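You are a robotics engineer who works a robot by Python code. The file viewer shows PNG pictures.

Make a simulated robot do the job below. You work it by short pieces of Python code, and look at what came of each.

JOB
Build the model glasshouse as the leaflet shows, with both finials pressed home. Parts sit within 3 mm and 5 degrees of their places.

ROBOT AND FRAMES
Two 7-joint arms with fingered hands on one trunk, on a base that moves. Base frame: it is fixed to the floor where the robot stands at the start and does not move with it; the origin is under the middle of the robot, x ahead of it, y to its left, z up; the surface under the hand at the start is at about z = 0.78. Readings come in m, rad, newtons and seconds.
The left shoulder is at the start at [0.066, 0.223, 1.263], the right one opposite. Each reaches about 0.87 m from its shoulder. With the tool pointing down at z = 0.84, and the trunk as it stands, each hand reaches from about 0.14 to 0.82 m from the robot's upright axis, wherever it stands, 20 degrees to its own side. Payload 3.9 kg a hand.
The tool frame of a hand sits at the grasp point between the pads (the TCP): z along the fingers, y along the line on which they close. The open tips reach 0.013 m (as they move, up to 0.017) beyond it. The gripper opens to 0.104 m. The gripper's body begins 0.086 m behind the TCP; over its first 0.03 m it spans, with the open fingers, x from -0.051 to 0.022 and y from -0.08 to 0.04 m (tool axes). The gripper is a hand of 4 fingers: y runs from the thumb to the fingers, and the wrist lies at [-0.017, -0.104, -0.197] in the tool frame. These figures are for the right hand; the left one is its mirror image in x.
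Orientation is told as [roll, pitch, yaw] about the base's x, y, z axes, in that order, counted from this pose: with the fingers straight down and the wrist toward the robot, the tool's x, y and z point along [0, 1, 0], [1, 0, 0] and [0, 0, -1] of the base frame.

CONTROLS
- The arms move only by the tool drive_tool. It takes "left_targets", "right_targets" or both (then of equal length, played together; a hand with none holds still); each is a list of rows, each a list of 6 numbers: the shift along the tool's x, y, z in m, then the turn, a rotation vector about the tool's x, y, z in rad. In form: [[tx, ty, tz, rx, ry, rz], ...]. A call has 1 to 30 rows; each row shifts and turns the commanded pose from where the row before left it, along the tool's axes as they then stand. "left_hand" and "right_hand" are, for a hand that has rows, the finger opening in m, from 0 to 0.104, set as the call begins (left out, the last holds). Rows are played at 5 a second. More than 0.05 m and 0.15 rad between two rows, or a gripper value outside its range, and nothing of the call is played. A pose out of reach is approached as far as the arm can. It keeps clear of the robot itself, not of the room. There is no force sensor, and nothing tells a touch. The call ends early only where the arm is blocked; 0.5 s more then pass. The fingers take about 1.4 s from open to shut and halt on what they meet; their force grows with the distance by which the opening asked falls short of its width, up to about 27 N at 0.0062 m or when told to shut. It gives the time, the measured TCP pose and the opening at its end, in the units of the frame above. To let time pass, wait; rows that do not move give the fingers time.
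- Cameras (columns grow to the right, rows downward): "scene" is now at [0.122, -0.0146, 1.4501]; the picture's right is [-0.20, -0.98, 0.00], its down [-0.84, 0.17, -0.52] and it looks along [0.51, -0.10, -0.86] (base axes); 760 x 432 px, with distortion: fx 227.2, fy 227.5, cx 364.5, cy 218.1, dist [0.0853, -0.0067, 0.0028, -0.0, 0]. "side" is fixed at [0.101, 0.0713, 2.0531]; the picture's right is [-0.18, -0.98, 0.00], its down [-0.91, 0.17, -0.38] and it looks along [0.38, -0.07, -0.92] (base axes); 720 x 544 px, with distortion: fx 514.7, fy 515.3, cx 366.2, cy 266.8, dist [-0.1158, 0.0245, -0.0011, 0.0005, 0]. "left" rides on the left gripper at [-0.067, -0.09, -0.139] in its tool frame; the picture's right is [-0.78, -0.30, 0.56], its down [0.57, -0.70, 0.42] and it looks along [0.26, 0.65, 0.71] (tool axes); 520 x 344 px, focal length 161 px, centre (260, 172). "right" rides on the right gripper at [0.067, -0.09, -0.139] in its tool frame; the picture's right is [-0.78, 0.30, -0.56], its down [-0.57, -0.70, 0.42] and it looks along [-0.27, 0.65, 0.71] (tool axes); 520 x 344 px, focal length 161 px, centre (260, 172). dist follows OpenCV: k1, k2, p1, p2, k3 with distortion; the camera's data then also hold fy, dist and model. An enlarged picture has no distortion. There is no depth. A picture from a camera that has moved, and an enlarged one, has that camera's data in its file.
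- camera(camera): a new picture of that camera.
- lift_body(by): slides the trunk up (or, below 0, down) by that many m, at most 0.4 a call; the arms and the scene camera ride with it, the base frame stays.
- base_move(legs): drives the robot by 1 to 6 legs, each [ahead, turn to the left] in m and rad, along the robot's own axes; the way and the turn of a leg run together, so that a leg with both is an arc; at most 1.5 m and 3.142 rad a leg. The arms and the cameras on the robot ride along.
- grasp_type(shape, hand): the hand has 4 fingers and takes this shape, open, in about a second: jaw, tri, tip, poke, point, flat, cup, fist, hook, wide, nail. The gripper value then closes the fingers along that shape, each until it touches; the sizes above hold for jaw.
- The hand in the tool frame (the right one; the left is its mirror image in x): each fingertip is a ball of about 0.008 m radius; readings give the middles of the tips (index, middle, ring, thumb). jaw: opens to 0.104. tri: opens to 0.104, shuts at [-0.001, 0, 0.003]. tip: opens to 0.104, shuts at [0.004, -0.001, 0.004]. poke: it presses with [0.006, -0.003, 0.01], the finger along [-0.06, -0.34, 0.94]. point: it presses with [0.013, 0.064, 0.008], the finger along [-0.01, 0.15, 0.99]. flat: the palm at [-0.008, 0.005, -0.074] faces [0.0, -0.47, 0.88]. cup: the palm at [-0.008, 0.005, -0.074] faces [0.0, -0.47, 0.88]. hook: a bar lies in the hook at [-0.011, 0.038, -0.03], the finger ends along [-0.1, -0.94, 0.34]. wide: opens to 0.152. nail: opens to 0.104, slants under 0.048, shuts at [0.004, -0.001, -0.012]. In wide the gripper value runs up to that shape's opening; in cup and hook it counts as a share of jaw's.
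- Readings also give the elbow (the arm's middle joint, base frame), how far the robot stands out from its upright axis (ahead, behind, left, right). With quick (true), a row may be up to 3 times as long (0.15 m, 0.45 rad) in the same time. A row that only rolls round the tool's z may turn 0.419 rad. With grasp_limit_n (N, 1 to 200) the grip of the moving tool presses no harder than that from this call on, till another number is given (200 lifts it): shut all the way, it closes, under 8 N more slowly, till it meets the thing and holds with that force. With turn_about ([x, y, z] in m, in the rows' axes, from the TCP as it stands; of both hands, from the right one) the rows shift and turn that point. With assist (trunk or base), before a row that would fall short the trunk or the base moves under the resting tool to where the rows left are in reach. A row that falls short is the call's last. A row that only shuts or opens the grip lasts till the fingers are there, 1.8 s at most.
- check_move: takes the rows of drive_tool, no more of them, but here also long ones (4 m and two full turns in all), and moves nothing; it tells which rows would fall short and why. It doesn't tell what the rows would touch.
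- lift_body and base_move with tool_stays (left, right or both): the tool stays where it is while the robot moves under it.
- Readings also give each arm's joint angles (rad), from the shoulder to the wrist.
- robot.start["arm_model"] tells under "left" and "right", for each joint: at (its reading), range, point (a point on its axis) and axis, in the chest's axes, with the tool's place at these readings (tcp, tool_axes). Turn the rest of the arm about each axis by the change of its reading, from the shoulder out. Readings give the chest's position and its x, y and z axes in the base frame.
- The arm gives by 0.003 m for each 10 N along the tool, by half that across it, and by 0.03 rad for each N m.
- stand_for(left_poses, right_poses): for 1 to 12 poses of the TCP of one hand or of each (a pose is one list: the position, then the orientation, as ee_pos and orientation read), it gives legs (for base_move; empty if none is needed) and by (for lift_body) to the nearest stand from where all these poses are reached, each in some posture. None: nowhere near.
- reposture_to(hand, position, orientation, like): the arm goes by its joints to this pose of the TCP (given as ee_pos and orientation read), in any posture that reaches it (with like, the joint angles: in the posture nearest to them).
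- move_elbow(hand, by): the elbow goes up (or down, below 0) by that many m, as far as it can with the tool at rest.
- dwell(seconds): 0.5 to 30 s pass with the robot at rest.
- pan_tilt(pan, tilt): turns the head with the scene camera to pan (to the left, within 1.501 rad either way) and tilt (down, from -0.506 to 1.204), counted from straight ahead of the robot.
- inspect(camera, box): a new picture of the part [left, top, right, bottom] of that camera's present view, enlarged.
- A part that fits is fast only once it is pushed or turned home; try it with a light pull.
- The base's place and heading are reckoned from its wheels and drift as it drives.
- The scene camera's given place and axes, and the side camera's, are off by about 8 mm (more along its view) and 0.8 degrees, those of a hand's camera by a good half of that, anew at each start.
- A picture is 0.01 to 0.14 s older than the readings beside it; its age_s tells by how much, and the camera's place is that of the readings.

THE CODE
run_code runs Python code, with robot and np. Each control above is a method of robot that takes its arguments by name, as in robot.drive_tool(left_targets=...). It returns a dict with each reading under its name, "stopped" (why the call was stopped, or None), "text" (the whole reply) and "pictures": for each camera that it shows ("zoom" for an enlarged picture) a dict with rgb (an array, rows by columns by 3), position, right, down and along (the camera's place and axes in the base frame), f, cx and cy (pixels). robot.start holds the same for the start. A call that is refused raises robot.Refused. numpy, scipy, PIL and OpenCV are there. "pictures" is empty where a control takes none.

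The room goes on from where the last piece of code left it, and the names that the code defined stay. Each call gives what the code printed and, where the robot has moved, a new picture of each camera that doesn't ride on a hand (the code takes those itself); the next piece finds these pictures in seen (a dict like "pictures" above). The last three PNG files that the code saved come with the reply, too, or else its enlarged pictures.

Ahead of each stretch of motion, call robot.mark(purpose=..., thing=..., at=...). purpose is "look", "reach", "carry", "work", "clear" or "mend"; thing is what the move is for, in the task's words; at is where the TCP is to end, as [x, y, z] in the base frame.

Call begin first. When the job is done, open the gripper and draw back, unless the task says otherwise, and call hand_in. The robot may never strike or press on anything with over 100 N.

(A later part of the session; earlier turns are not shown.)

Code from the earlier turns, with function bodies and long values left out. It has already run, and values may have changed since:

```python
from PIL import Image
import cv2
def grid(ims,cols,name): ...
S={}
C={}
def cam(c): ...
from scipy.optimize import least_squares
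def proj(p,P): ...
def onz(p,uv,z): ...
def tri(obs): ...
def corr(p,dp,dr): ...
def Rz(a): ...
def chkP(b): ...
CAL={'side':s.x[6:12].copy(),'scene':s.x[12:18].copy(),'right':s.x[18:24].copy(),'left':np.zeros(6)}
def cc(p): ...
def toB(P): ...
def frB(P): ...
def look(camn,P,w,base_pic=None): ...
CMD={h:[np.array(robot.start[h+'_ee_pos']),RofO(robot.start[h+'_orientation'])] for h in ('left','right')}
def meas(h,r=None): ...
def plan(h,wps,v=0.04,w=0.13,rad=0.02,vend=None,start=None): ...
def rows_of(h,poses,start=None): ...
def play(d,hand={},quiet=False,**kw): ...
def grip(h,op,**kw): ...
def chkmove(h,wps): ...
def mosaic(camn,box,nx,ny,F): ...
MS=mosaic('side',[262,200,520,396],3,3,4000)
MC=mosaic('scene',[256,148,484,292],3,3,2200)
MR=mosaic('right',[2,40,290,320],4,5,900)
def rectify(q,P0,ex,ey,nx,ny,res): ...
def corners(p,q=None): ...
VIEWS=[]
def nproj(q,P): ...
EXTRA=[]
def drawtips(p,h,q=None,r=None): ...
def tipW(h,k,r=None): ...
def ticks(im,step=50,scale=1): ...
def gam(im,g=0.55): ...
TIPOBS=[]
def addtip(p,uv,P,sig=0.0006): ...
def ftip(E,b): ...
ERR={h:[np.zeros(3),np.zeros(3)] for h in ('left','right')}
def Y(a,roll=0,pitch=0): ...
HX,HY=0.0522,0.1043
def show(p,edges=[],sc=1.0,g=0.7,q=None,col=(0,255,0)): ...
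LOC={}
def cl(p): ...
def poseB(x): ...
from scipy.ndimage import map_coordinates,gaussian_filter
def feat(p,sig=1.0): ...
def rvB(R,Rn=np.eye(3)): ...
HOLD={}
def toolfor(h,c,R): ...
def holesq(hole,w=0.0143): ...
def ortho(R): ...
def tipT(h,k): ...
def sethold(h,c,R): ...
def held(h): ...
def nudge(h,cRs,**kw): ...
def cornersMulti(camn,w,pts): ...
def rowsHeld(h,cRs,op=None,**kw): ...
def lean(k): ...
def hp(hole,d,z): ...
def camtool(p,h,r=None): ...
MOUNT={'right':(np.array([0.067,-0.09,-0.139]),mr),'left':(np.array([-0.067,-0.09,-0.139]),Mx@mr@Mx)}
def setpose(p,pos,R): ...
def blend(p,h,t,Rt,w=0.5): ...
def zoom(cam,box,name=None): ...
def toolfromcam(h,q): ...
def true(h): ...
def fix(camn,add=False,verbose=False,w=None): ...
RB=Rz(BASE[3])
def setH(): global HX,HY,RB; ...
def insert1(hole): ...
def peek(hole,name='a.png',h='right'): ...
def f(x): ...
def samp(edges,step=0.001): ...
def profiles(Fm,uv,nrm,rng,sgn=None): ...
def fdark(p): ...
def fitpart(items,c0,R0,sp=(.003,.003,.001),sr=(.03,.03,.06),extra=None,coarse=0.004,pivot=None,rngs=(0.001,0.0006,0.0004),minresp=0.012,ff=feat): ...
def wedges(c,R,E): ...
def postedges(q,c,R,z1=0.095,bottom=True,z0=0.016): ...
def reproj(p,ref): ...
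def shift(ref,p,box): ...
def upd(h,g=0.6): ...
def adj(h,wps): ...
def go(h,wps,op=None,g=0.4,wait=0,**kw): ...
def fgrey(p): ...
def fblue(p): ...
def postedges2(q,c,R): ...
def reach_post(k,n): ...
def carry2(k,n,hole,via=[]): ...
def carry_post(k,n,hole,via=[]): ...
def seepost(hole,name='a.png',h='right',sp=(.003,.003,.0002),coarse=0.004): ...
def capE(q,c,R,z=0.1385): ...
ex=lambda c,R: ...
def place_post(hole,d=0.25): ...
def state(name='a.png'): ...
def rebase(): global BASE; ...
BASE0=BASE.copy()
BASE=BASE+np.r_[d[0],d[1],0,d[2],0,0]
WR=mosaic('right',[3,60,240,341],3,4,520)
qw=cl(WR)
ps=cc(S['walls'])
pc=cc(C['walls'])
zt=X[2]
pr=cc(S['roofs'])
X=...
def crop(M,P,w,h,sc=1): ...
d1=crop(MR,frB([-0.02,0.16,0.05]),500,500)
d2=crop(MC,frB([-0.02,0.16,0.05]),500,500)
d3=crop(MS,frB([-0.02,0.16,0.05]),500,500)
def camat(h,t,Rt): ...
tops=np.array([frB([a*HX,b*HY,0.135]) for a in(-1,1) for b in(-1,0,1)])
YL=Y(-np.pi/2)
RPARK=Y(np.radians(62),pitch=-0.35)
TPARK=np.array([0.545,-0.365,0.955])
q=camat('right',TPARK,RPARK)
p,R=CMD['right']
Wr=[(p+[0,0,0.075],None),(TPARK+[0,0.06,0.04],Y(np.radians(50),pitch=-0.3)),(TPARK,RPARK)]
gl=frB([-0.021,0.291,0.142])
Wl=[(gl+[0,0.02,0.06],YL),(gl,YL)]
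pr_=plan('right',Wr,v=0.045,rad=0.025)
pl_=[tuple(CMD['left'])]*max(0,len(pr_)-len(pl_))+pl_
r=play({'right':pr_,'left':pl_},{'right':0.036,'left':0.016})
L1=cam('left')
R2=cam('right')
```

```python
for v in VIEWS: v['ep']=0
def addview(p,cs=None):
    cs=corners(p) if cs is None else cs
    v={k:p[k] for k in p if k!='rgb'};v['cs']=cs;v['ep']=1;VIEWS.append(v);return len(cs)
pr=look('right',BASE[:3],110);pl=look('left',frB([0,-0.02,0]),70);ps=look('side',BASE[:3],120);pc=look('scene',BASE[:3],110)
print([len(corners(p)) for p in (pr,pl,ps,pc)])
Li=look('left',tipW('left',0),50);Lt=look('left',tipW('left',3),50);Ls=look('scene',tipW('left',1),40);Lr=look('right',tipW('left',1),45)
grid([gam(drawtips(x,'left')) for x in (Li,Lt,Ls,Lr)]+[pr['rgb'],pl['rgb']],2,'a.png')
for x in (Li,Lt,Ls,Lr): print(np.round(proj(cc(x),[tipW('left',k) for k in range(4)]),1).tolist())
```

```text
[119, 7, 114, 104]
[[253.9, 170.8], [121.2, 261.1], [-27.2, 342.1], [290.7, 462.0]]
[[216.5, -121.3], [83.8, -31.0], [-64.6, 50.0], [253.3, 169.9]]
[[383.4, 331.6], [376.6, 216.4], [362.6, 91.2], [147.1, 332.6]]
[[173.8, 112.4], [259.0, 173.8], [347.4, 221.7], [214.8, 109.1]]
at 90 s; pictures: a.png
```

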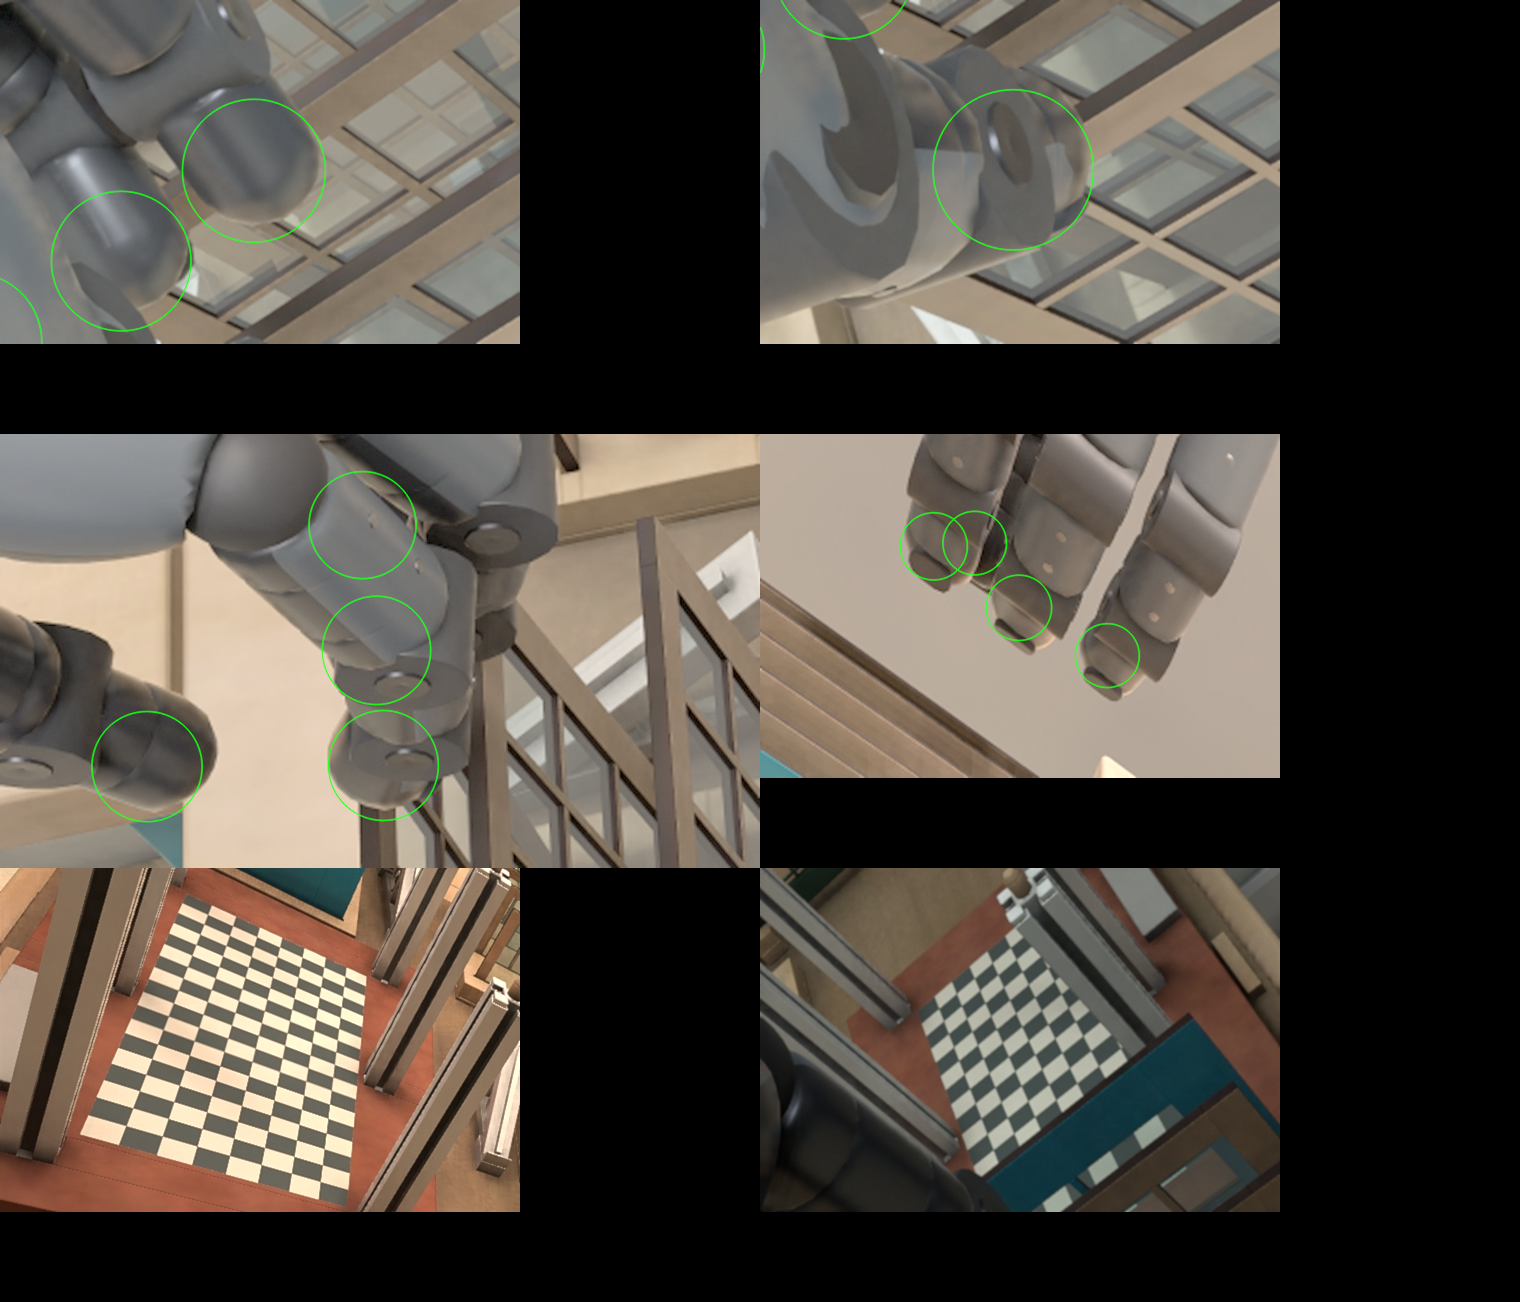

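```python
tl,Rl=meas('left')
for pic,uv,k,sg in [(Li,(253,157),0,.0007),(Li,(125,245),1,.0008),(Lt,(252,150),3,.0012)]:
    addtip(pic,uv,tipW('left',k),sg);blend(TIPOBS[-1][0],'left',tl,Rl,1.0)
for p_ in (pr,ps,pc): addview(p_)
cs=corners(pr);
def bundle(verbose=True):
    global BASE,BASE0
    cams=['side','scene','right','left'];sig={'side':(.006,.010),'scene':(.006,.010),'right':(.003,.005),'left':(.003,.005)}
    def res(x):
        r=[];PP=[chkP(x[:6]+np.r_[x[30],x[31],0,x[32],0,0]),chkP(x[:6])];E={c:x[6+6*k:12+6*k] for k,c in enumerate(cams)}
        for c in cams: r+=[E[c][:3]/sig[c][0],E[c][3:]/sig[c][1]]
        for k,v in enumerate(VIEWS):
            e=E[v['cam']];n=x[33+6*k:39+6*k];P=PP[v['ep']]
            q=corr(corr(v,e[:3],e[3:]),n[:3],n[3:])
            sp,sr=(0.0006,0.002) if v['cam'] in('left','right') else (0.0003,0.0005)
            cs=v['cs'];d=np.linalg.norm(q['position']-x[:3])
            r+=[((nproj(q,P[cs[:,0].astype(int)])-cs[:,1:])*d/0.0002).ravel(),n[:3]/sp,n[3:]/sr]
        for f in EXTRA: r.append(f(E,x[:6]))
        return np.concatenate(r)
    x0=np.r_[BASE,np.concatenate([CAL[c] for c in cams]),(BASE0-BASE)[[0,1,3]],np.zeros(6*len(VIEWS))]
    s=least_squares(res,x0,x_scale='jac',loss='soft_l1',f_scale=2)
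    BASE=s.x[:6].copy();BASE0=BASE+np.r_[s.x[30],s.x[31],0,s.x[32],0,0];setH();LOC.clear()
    for k,c in enumerate(cams): CAL[c]=s.x[6+6*k:12+6*k].copy()
    sd=np.sqrt(np.diag(np.linalg.inv(s.jac.T@s.jac)))
    if verbose:
        print('BASE',BASE[:4],BASE[4:]*1e3,'sd',sd[:4],'rms',np.sqrt(np.mean(s.fun**2)),'shift',s.x[30:33]*1e3,HX,HY)
        for k,c in enumerate(cams): print(c,np.round(CAL[c]*1e3,1),np.round(sd[6+6*k:12+6*k]*1e3,1))
        print(np.round(s.x[33:].reshape(-1,6)*1e3,1))
    return s
addtip(pl,(158,146),frB([4*BASE[4],-9*BASE[5],0]),0.001)
s=bundle(False);TIPOBS.pop()
print(addview(pl));s=bundle();print(ftip(CAL,BASE))
```

```text
61
BASE [ 0.4376 -0.106   0.812   0.0414] [10.6165 10.5314] sd [0.0006 0.0005 0.0007 0.0017] rms 0.36175860655255543 shift [-0.6893  0.6824  0.8294] 0.05238314795906453 0.10469363600665521
side [-2.   5.3  7.6  6.2  6.6 -2. ] [2.7 2.7 2.5 2.2 2.1 1.6]
scene [  6.1   3.7  -0.8 -14.6 -10.   -1.7] [1.3 1.2 1.5 1.6 1.7 1.5]
right [-3.3  2.6 -3.  -1.9 -0.3 -3.1] [0.5 0.5 1.  1.5 1.4 1.4]
left [ 0.1  2.1 -4.3  5.6 -6.  -4.4] [0.7 0.7 1.4 2.5 2.5 2.5]
[[-0.   0.   0.  -0.1  0.1  0.1]
 [-0.  -0.1  0.   0.1 -0.1 -0.1]
 [ 0.   0.1 -0.   0.  -0.4 -0.8]
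 [-0.3  0.5 -0.3 -0.4 -0.8 -0.3]
 [ 0.   0.1 -0.1 -1.3  1.4  0.6]
 [ 0.1 -0.6  0.3  0.9 -0.4  0.7]
 [ 0.2  0.3 -0.  -0.4  0.5 -0.7]
 [ 0.   0.1 -0.  -0.2 -0.  -0. ]
 [-0.   0.  -0.  -0.1 -0.   0.1]
 [-0.2  0.1 -0.2  0.7 -1.4 -0.6]]
[-0.464  -0.4959  0.0266  0.2529 -0.0636 -0.4831  0.6491 -0.0646  0.4109 -0.234   0.4025  0.0069  0.075   0.0621  0.0056 -0.3169]
at 90 s; pictures: none, as the robot has not moved
```

```python
fix('left',w=70,verbose=True);fix('scene');fix('side');fix('right',verbose=True,w=110)
A1=look('left',frB([-0.021,0.291,0.05]),130);A2=look('scene',frB([-0.021,0.28,0.05]),90);A3=look('side',frB([-0.021,0.28,0.05]),80)
grid([ticks(gam(A1['rgb'],.6),25,1.5),ticks(gam(A2['rgb'],.6)),ticks(gam(A3['rgb'],.6))],2,'a.png')
```

```text
left 185 fix mm/mrad [-0.2  0.2  0.   0.9 -1.6 -0.7] rms 0.37
right 356 fix mm/mrad [ 0.3  0.2 -0.  -0.4  0.4 -0.7] rms 0.34
at 90 s; pictures: a.png
```

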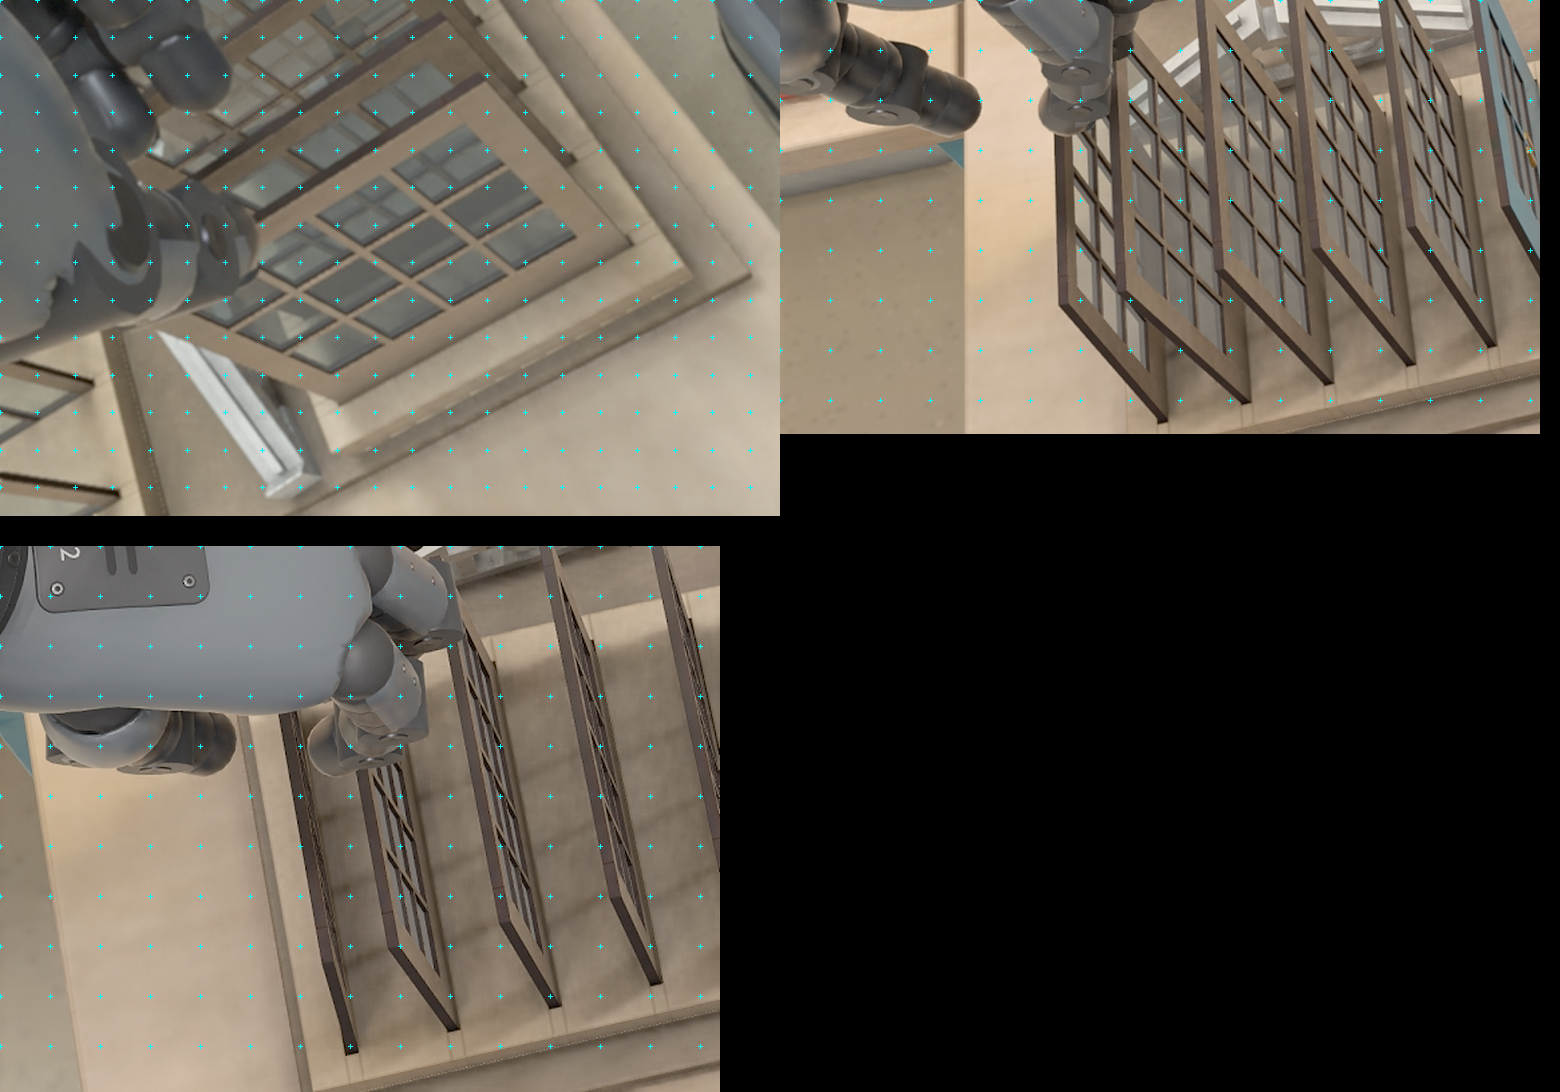

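```python
q1,q2,q3=cl(A1),cl(A2),cl(A3)
Xt,e=tri([(q1,np.array((487,81))/1.5),(q2,(279,304)),(q3,(323,419))]);print(toB(Xt)*1e3,np.array(e)*1e3)
Xb,e=tri([(q1,np.array((630,243))/1.5),(q2,(380,422)),(q3,(347,507))]);print(toB(Xb)*1e3,np.array(e)*1e3)
Xf=onz(q1,np.array((339,402))/1.5,Xb[2]);print(toB(Xf)*1e3)
for uv in [(621,291-0),(721,268),(818-0,249)]: pass
for uv,uv3 in [((1122-780,291),(392,947-546)),((1221-780,269),(504,922-546)),((1317-780,248),(615,897-546))]:
    print(toB(tri([(q2,uv),(q3,uv3)])[0])*1e3, toB(onz(q3,uv3,Xt[2]))*1e3)
ex=(Xf-Xb)/np.linalg.norm(Xf-Xb);ez=(Xt-Xb)-ex*((Xt-Xb)@ex);ez/=np.linalg.norm(ez)
A1b=mosaic('left',[200,150,370,300],2,3,900)
im=rectify(cl(A1b),Xt+ex*0.05-ez*0.055,ex,-ez,600,650,0.0002)
Image.fromarray(ticks(gam(im,.6),50,1.4)).save('a.png')
```

```text
[-69.5436 291.9215 103.6881] [0.1571 0.4203 0.2646]
[-69.4998 298.993   -5.1236] [0.1353 0.1786 0.2917]
[ 27.6687 298.7392  -5.1236]
[-68.5089 274.683  101.362 ] [-69.1717 274.6223 103.6881]
[-68.3547 246.3439 100.8443] [-69.2181 246.4087 103.6881]
[-68.4598 218.2244 101.0103] [-69.2093 218.3076 103.6881]
at 90 s; pictures: a.png
```

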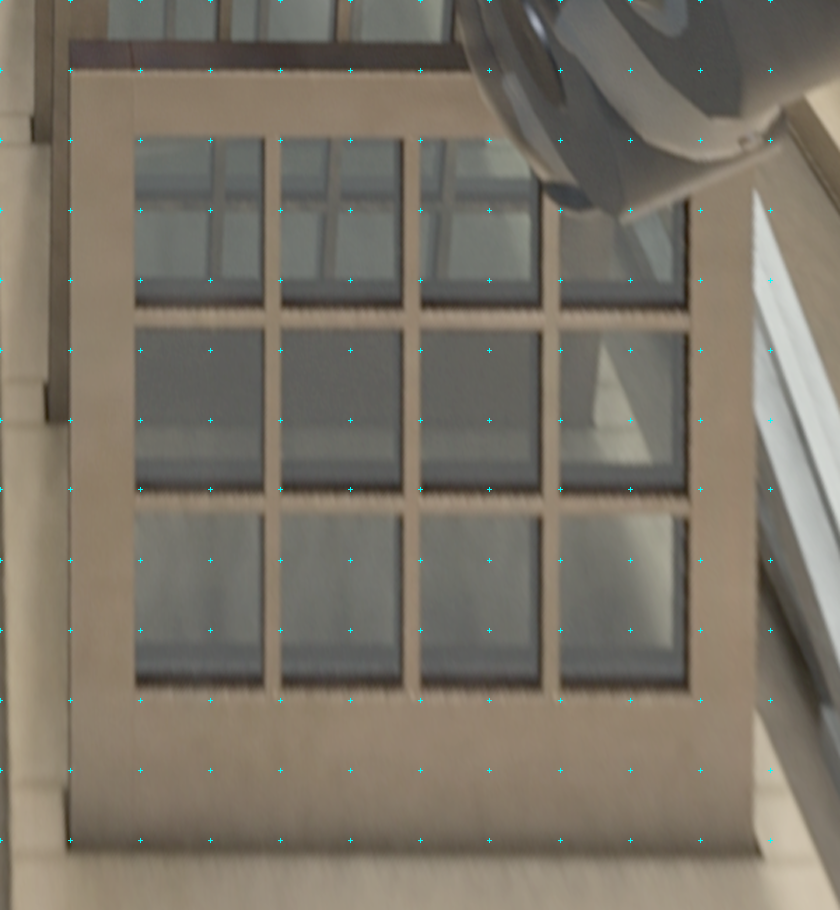

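```python
upd('left',0.9);print(ERR['left'])
YL=Y(-np.pi/2)
WTOP=0.1035;WL=0.0977;WT=0.003;WH=0.121
g=frB([-0.0206-0.004,0.2965,WTOP-0.0063+0.0037])
robot.mark(purpose='reach',thing='wall 1',at=g.tolist())
r=go('left',[(g+[0,0,0.02],YL),(g,YL)],op=0.011,v=0.015,rad=0.008)
print(r['left_fingertips'],[np.round(toB(tipW('left',k))*1e3,1) for k in range(4)])
a=look('left',g,90);b=look('scene',g,45)
grid([cv2.resize(gam(a['rgb'],.6),None,fx=1.4,fy=1.4),gam(b['rgb'],.6)],2,'a.png')
```

```text
[array([0.0017, 0.0009, 0.0007]), array([-0.0034,  0.0032,  0.0016])]
left t 91.0 pos [0.3997 0.1887 0.9133] ori [ 0.     0.004 -1.527] err mm [0.6 0.4 1.1] w 0.01 stop None
[[-0.0073, 0.0136, 0.0033], [0.0105, 0.0115, 0.0043], [0.0314, 0.0141, -0.0001], [0.0006, -0.0139, 0.0029]] [array([-33. , 282.4,  97.9]), array([-15.2, 284.6,  96.9]), array([  5.7, 282. , 101.3]), array([-25.1, 309.9,  98.4])]
at 91 s; pictures: scene, side, a.png
```

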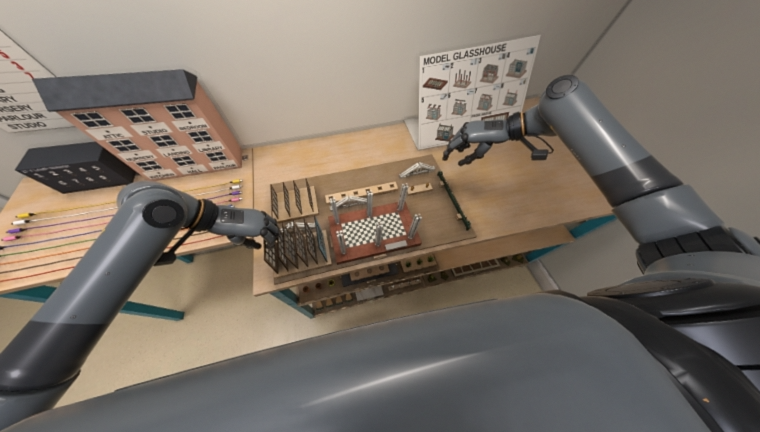

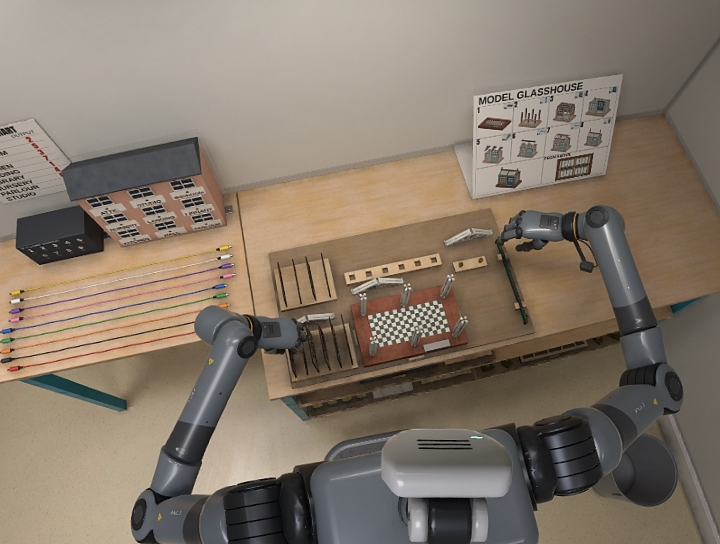

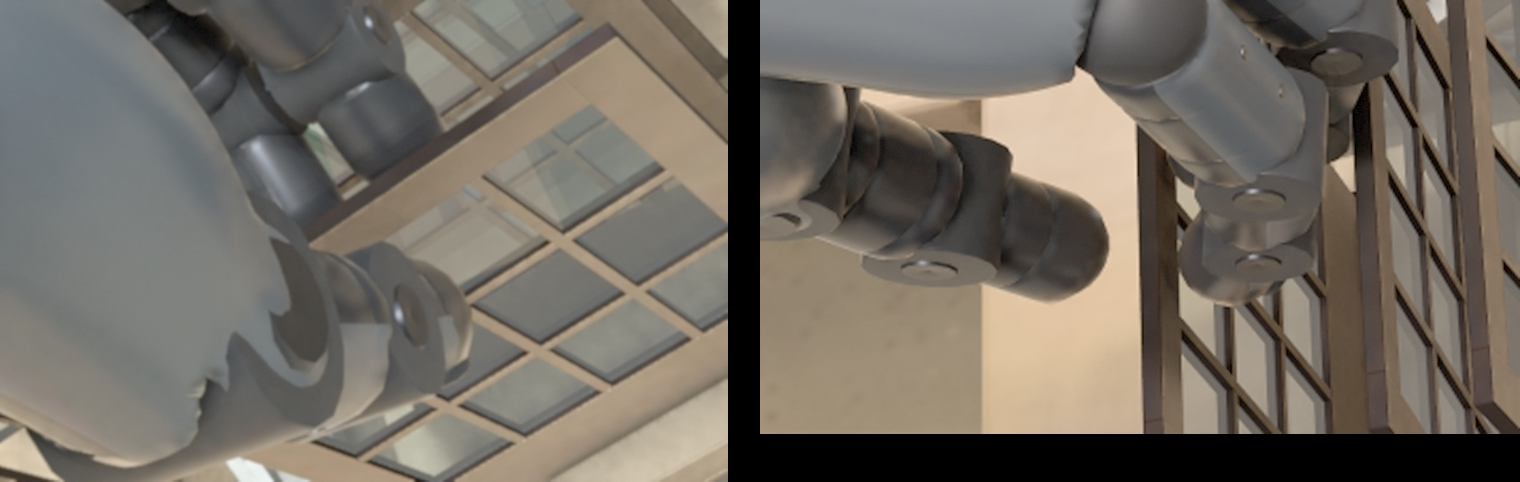

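```python
r=grip('left',0.0,grasp_limit_n=7)
print(r['left_fingertips'])
def winE(sy=1,xs=(-0.0396,-0.0211,-0.0188,-0.0012,0.0011,0.0187,0.0211,0.0396),zs=(0.0094,0.0343,0.0369,0.0606,0.0632,0.0886)):
    y=sy*WT/2;E=[]
    for i in range(0,len(xs),2):
        for j in range(0,len(zs),2):
            x0,x1,z1,z0=xs[i],xs[i+1],WH-zs[j],WH-zs[j+1];m=0.001
            E+=[[(x0,y,z0+m),(x0,y,z1-m),(-1,0,0)],[(x1,y,z0+m),(x1,y,z1-m),(1,0,0)],[(x0+m,y,z0),(x1-m,y,z0),(0,0,-1)],[(x0+m,y,z1),(x1-m,y,z1),(0,0,1)]]
    return E
def fbrown(p):
    im=p['rgb'].astype(np.float32);return gaussian_filter((im[...,0]-im[...,2]).clip(0,45)/60+im[...,0].clip(0,120)/300,1.0)[...,None]
fix('left',w=70)
c0=frB([-0.0206,0.296,WTOP-WH]);a=look('left',c0+[0,0,0.07],150)
c,R,sd,inl=fitpart([(a,winE())],c0,RB,sp=(.002,.003,.001),sr=(.03,.01,.01),coarse=0.003,pivot=(0,0,0.11),ff=fbrown)
print(toB(c)*1e3,np.degrees(rvB(R)),sd*1e3,inl)
sethold('left',c,R);print(HOLD['left'][0]*1e3)
Image.fromarray(show(a,wedges(c,R,winE()),1.6,q=cl(a))).save('a.png')
```

```text
left t 91.9 pos [0.3994 0.189  0.9132] ori [-0.002  0.004 -1.529] err mm [0.3 0.7 1. ] w 0.0017 stop None
[[-0.0065, 0.0073, 0.0033], [0.0111, 0.0079, 0.0032], [0.0298, 0.0061, 0.0], [-0.0003, -0.0096, 0.0027]]
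[-20.4642 297.9082 -17.0643] [0.2818 0.1027 0.4044] [0.1014 0.1426 0.2696 1.13   1.2611 1.2688] [(670, 900)]
[  5.1089  -1.1152 118.3568]
at 92 s; pictures: scene, side, a.png
```

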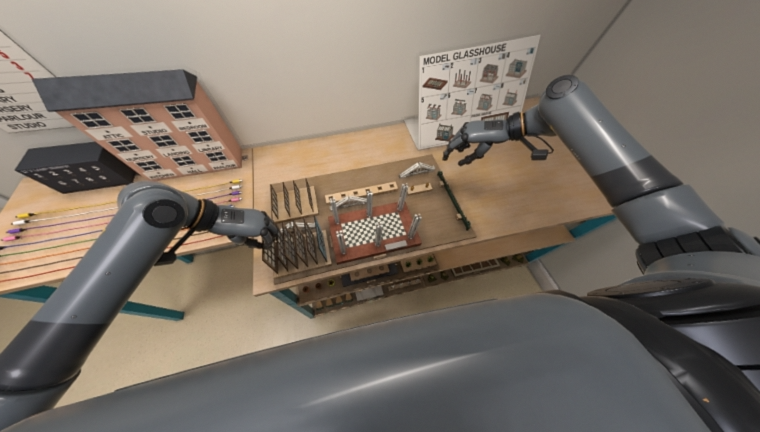

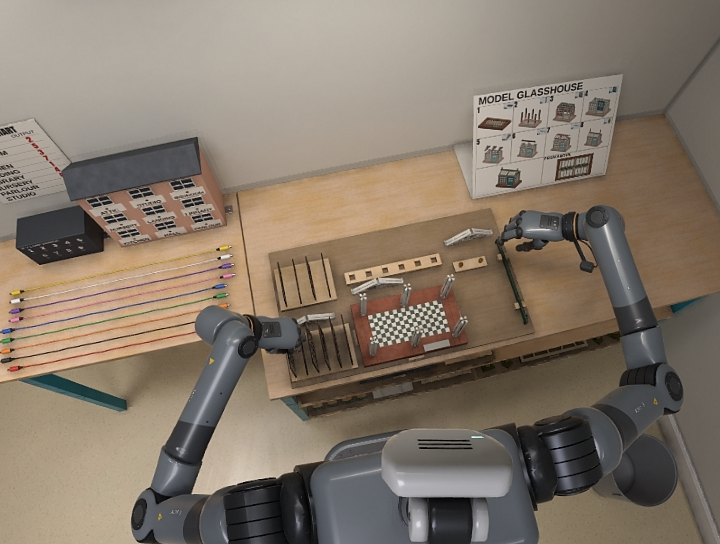

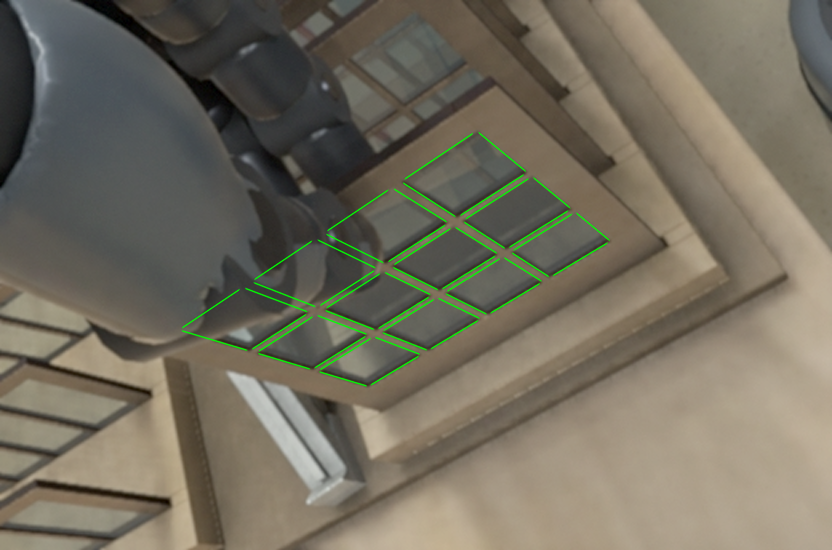

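```python
PTOP=0.1255
def bay(name):
    B={'FR':((HX,-HY/2),1),'FL':((HX,HY/2),1),'NR':((-HX,-HY/2),1),'NL':((-HX,HY/2),1),'ER':((0,-HY),0),'EL':((0,HY),0)}[name]
    return np.array(B[0]),RB@Rz(np.pi/2*B[1])
def carry_wall(name,thing,dz=0.013,force=13):
    b,Rw=bay(name);c,R=held('left')
    t0,R0t=toolfor('left',c,RB);t1,R1t=toolfor('left',frB([*b,PTOP+dz]),Rw)
    top=t0.copy();top[2]=t1[2]+0.03
    W=[(top,R0t),(t1+[0,0,0.03],R1t),(t1,R1t)]
    rr=robot.check_move(left_targets=rows_of('left',[(np.array(p),R) for p,R in W]))
    if 'every row' not in rr['text']: print(rr['text']);return
    robot.mark(purpose='carry',thing=thing,at=toolfor('left',frB([*b,0]),Rw)[0].tolist())
    return go('left',W,v=0.04,w=0.12,rad=0.022,g=0,grasp_limit_n=force)
r=carry_wall('FR','wall 1')
print(r['left_fingertips'])
fix('left',verbose=True);fix('right',verbose=True,w=110)
c,R=held('left')
a=look('left',c+[0,0,0.05],190);b=look('right',c+[0,0,0.03],110)
grid([show(a,wedges(c,R,winE()),1.45,q=cl(a)),show(b,wedges(c,R,winE()),1.45,q=cl(b))],2,'a.png')
```

```text
left t 96.7 pos [ 0.4937 -0.1616  1.069 ] ori [ 0.    -0.004  0.032] err mm [1.8 0.5 1. ] w 0.0014 stop None
[[-0.0066, 0.0082, 0.0035], [0.0113, 0.007, 0.003], [0.0303, 0.0039, -0.0001], [0.0001, -0.0069, 0.0016]]
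left 352 fix mm/mrad [-0.   1.   0.9  1.9 -0.3 -3. ] rms 0.37
right 356 fix mm/mrad [ 0.1  0.2 -0.5 -1.   0.3 -1. ] rms 0.34
at 97 s; pictures: scene, side, a.png
```

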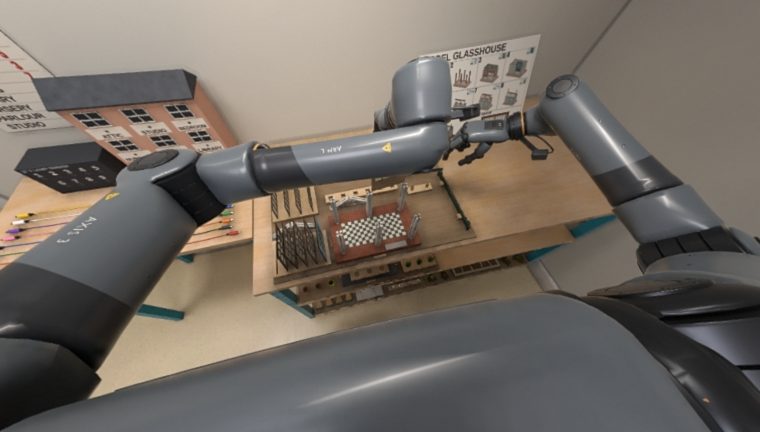

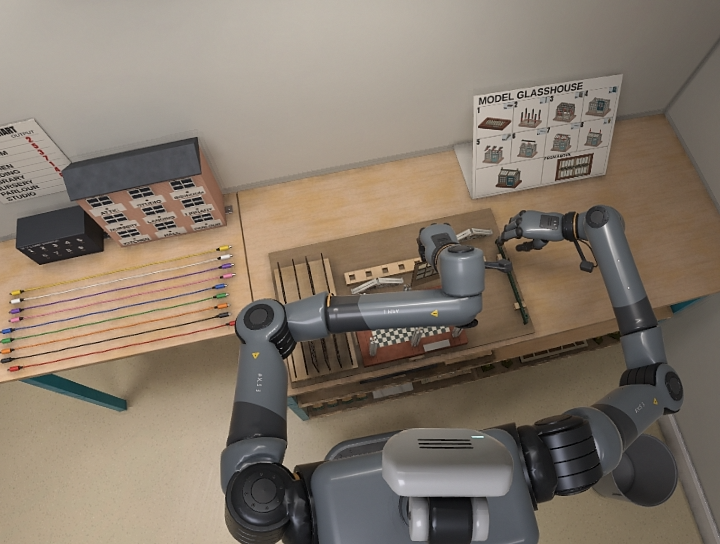

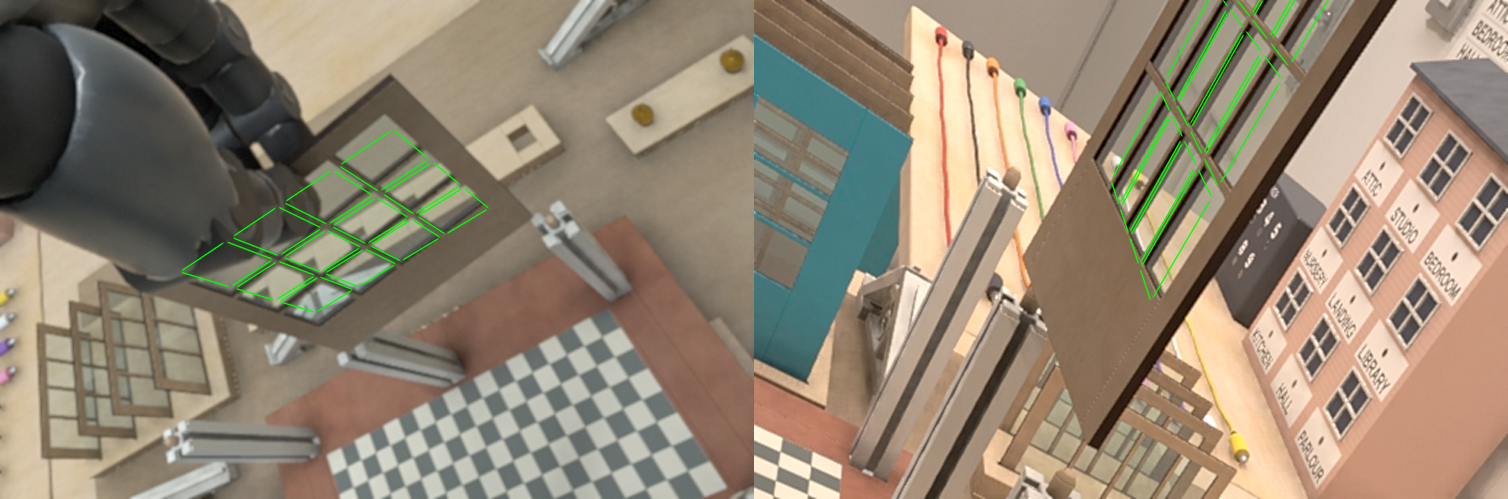

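```python
PA_=frB([HX,-HY,PTOP]);PB_=frB([HX,0,PTOP])
Z1=look('left',PA_+[0,0.005,0.008],40);Z2=look('left',PB_+[0,-0.005,0.008],40);Z3=look('right',PA_+[0,0.005,0.008],40);Z4=look('right',PB_+[0,-0.005,0.008],32)
grid([ticks(gam(z['rgb'],.65),25,1.5) for z in (Z1,Z2,Z3,Z4)],2,'a.png')
```

```text
at 97 s; pictures: a.png
```

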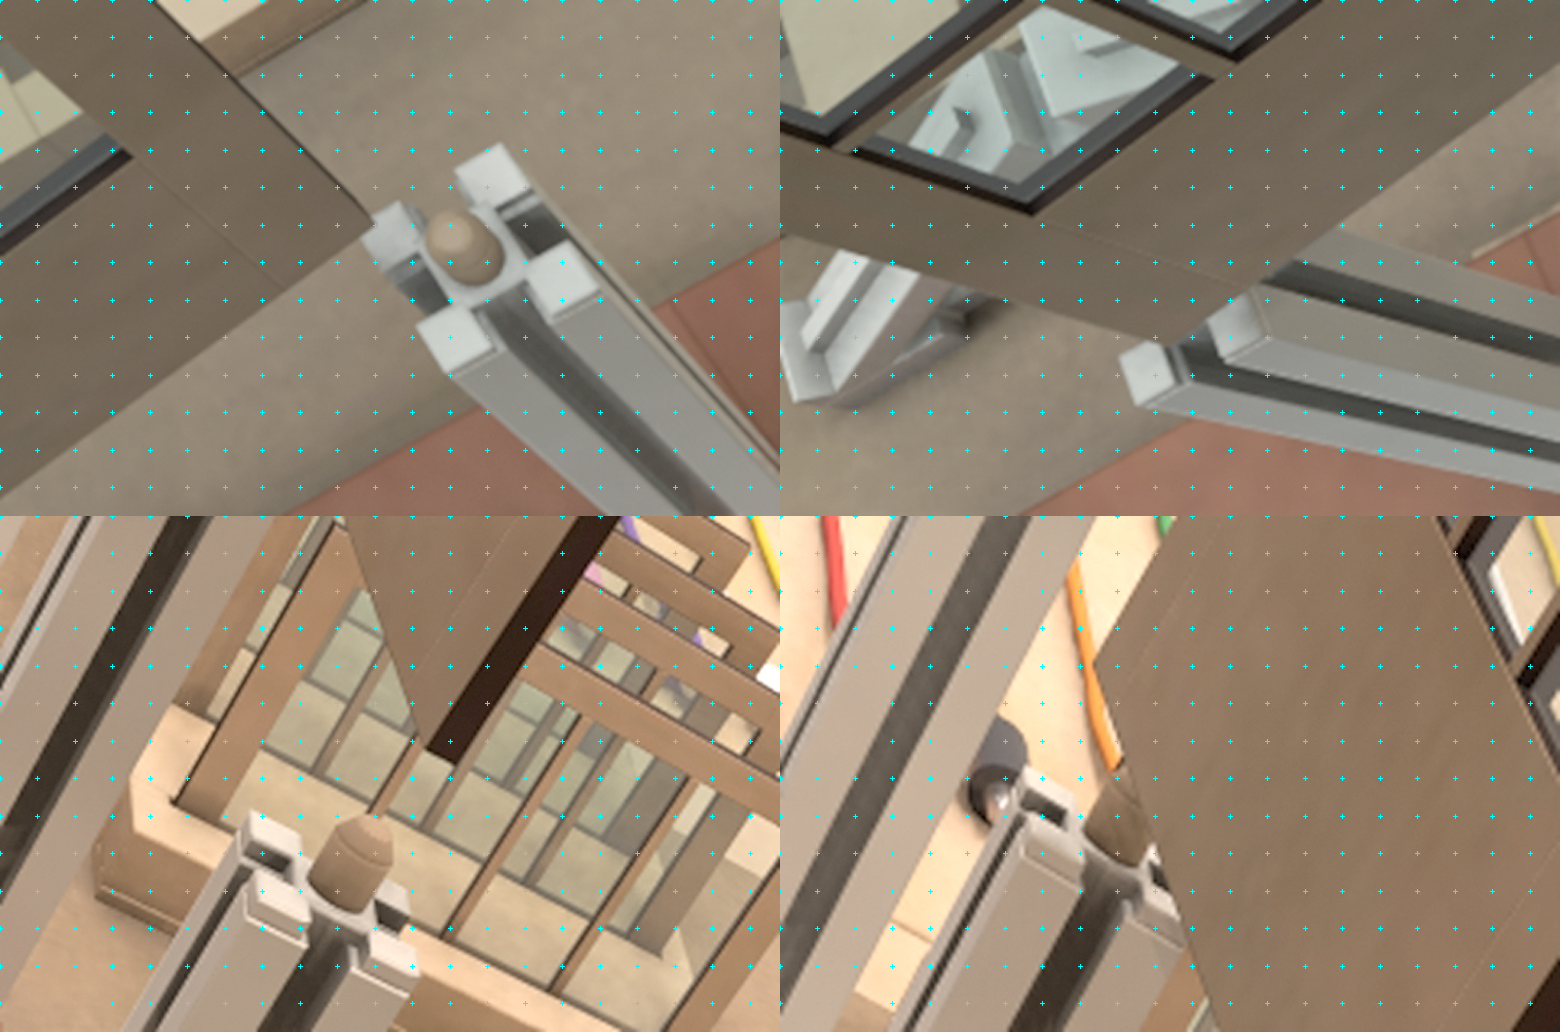

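```python
def T2(p1,u1,p2,u2,sc=1.5):
    X,e=tri([(cl(p1),np.array(u1)/sc),(cl(p2),np.array(u2)/sc)]);print(np.round(toB(X)*1e3,2),'miss',round(e[0]*2e3,2));return X
XR=T2(Z1,(374,220),Z3,(426,233));XL=T2(Z2,(392,346),Z4,(313,147));PG=T2(Z1,(446,233),Z3,(372,309))
print('len',np.linalg.norm(XR-XL)*1e3,HX,HY)
T2(Z1,(449,374),Z3,(250,297))
mid=(tipT('left',3)*2+tipT('left',0)+tipT('left',1))/4;print(toB(mid)*1e3)
ex=(XL-XR)/np.linalg.norm(XL-XR);ez=mid-(XL+XR)/2+RB[:,0]*-0.0015;ez-=ex*(ez@ex);ez/=np.linalg.norm(ez);R=np.c_[ex,np.cross(ez,ex),ez];c=(XL+XR)/2-R[:,1]*WT/2
b_,Rw=bay('FR');print(toB(c)*1e3,np.degrees(rvB(R,Rz(np.pi/2))))
a=look('left',c+[0,0,0.06],150);b=look('right',c+[0,0,0.05],100)
c2,R2,sd,inl=fitpart([(a,winE()),(b,winE())],c,R,sp=(.002,.002,.002),sr=(.02,.02,.02),coarse=0.002)
print(toB(c2)*1e3,np.degrees(rvB(R2,Rz(np.pi/2))),sd*1e3,inl)
def outE(sy=1):
    y=sy*WT/2;h=WL/2;return [[(-h,y,0),(h,y,0)],[(-h,y,0),(-h,y,WH)],[(h,y,0),(h,y,WH)]]
grid([show(a,wedges(c2,R2,winE()+outE()),1.45,q=cl(a)),show(b,wedges(c2,R2,winE()+outE()),1.45,q=cl(b))],2,'a.png')
print(R2.T@(XL-c2)*1e3,R2.T@(XR-c2)*1e3)
```

```text
[  54.07 -100.62  136.94] miss 0.27
[ 43.76  -4.64 137.39] miss 0.14
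[  52.49 -104.31  130.47] miss 0.55
len 96.53676383955303 0.05238314795906453 0.10469363600665521
[ 45.48 -97.78 123.41] miss 0.25
[ 54.8183 -55.7816 253.7345]
[ 50.4043 -52.4708 137.1123] [0.1576 1.9984 6.1321]
[ 51.6002 -51.8782 139.2595] [0.1593 1.7722 5.7977] [0.0641 0.095  0.0356 1.1655 0.915  0.8493] [(324, 900), (566, 900)]
[47.7807  2.9645 -2.1722] [-48.7545   2.4015  -2.1811]
at 97 s; pictures: a.png
```

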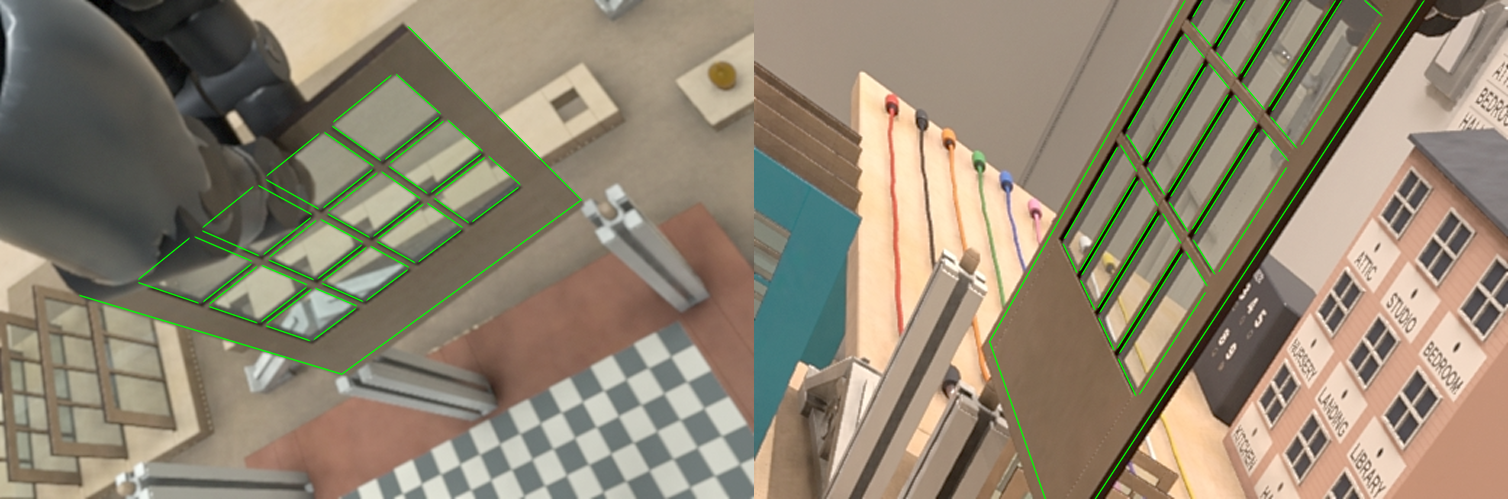

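```python
def flum(p): return gaussian_filter(np.log(p['rgb'].astype(np.float32).mean(2)+10),1.0)[...,None]
def split(p,E,c,R):
    """edges (a,b,inside dir): those whose dark side face shows -> polarity, the rest unsigned"""
    v=R.T@(cl(p)['position']-c);A=[];B=[]
    for e in E:
        d=v-(np.array(e[0])+np.array(e[1]))/2
        (A if -np.dot(e[2],d)>0.08*np.linalg.norm(d) else B).append(e)
    return ([(p,A,flum)] if A else [])+([(p,B,feat)] if B else [])
def outE(sy=1,zt=0.09):
    y=sy*WT/2;h=WL/2;return [[(-h+.001,y,0),(h-.001,y,0),(0,0,1)],[(-h,y,0.001),(-h,y,zt),(1,0,0)],[(h,y,0.001),(h,y,zt),(-1,0,0)]]
WL=0.0968
a1=look('left',c+R@[-0.025,0,0.03],75);a2=look('left',c+R@[0.025,0,0.03],75);b1=look('right',c+R@[0,0,0.02],70);b2=look('right',c+R@[0,0,0.085],80)
c2,R2,sd,inl=fitpart(sum([split(p,outE(zt=0.11),c,R) for p in (a,a1,a2,b1,b2)],[]),c,R,sp=(.001,.001,.001),sr=(.02,.02,.02),coarse=0.001)
print(toB(c2)*1e3,np.degrees(rvB(R2,Rz(np.pi/2))),sd*1e3,inl);print(R2.T@(XL-c2)*1e3,R2.T@(XR-c2)*1e3)
ML=mosaic('left',[215,130,400,290],3,3,1000);MRr=mosaic('right',[170,3,290,130],2,3,1000)
ims=[ticks(gam(rectify(cl(m),c2+R2@[0,WT/2,0.06],-R2[:,0],-R2[:,2],700,900,0.00015),.6),50) for m in (ML,MRr)]
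grid(ims,2,'a.png')
```

```text
[ 50.3835 -52.3941 136.9855] [0.1785 1.7461 5.9719] [0.0366 0.0715 0.0922 1.0667 0.669  0.4032] [(247, 312), (125, 312), (158, 312), (78, 109), (111, 203), (48, 109), (95, 203)]
[48.1862  1.6257  0.1258] [-48.3502   1.3566   0.1423]
at 97 s; pictures: a.png
```

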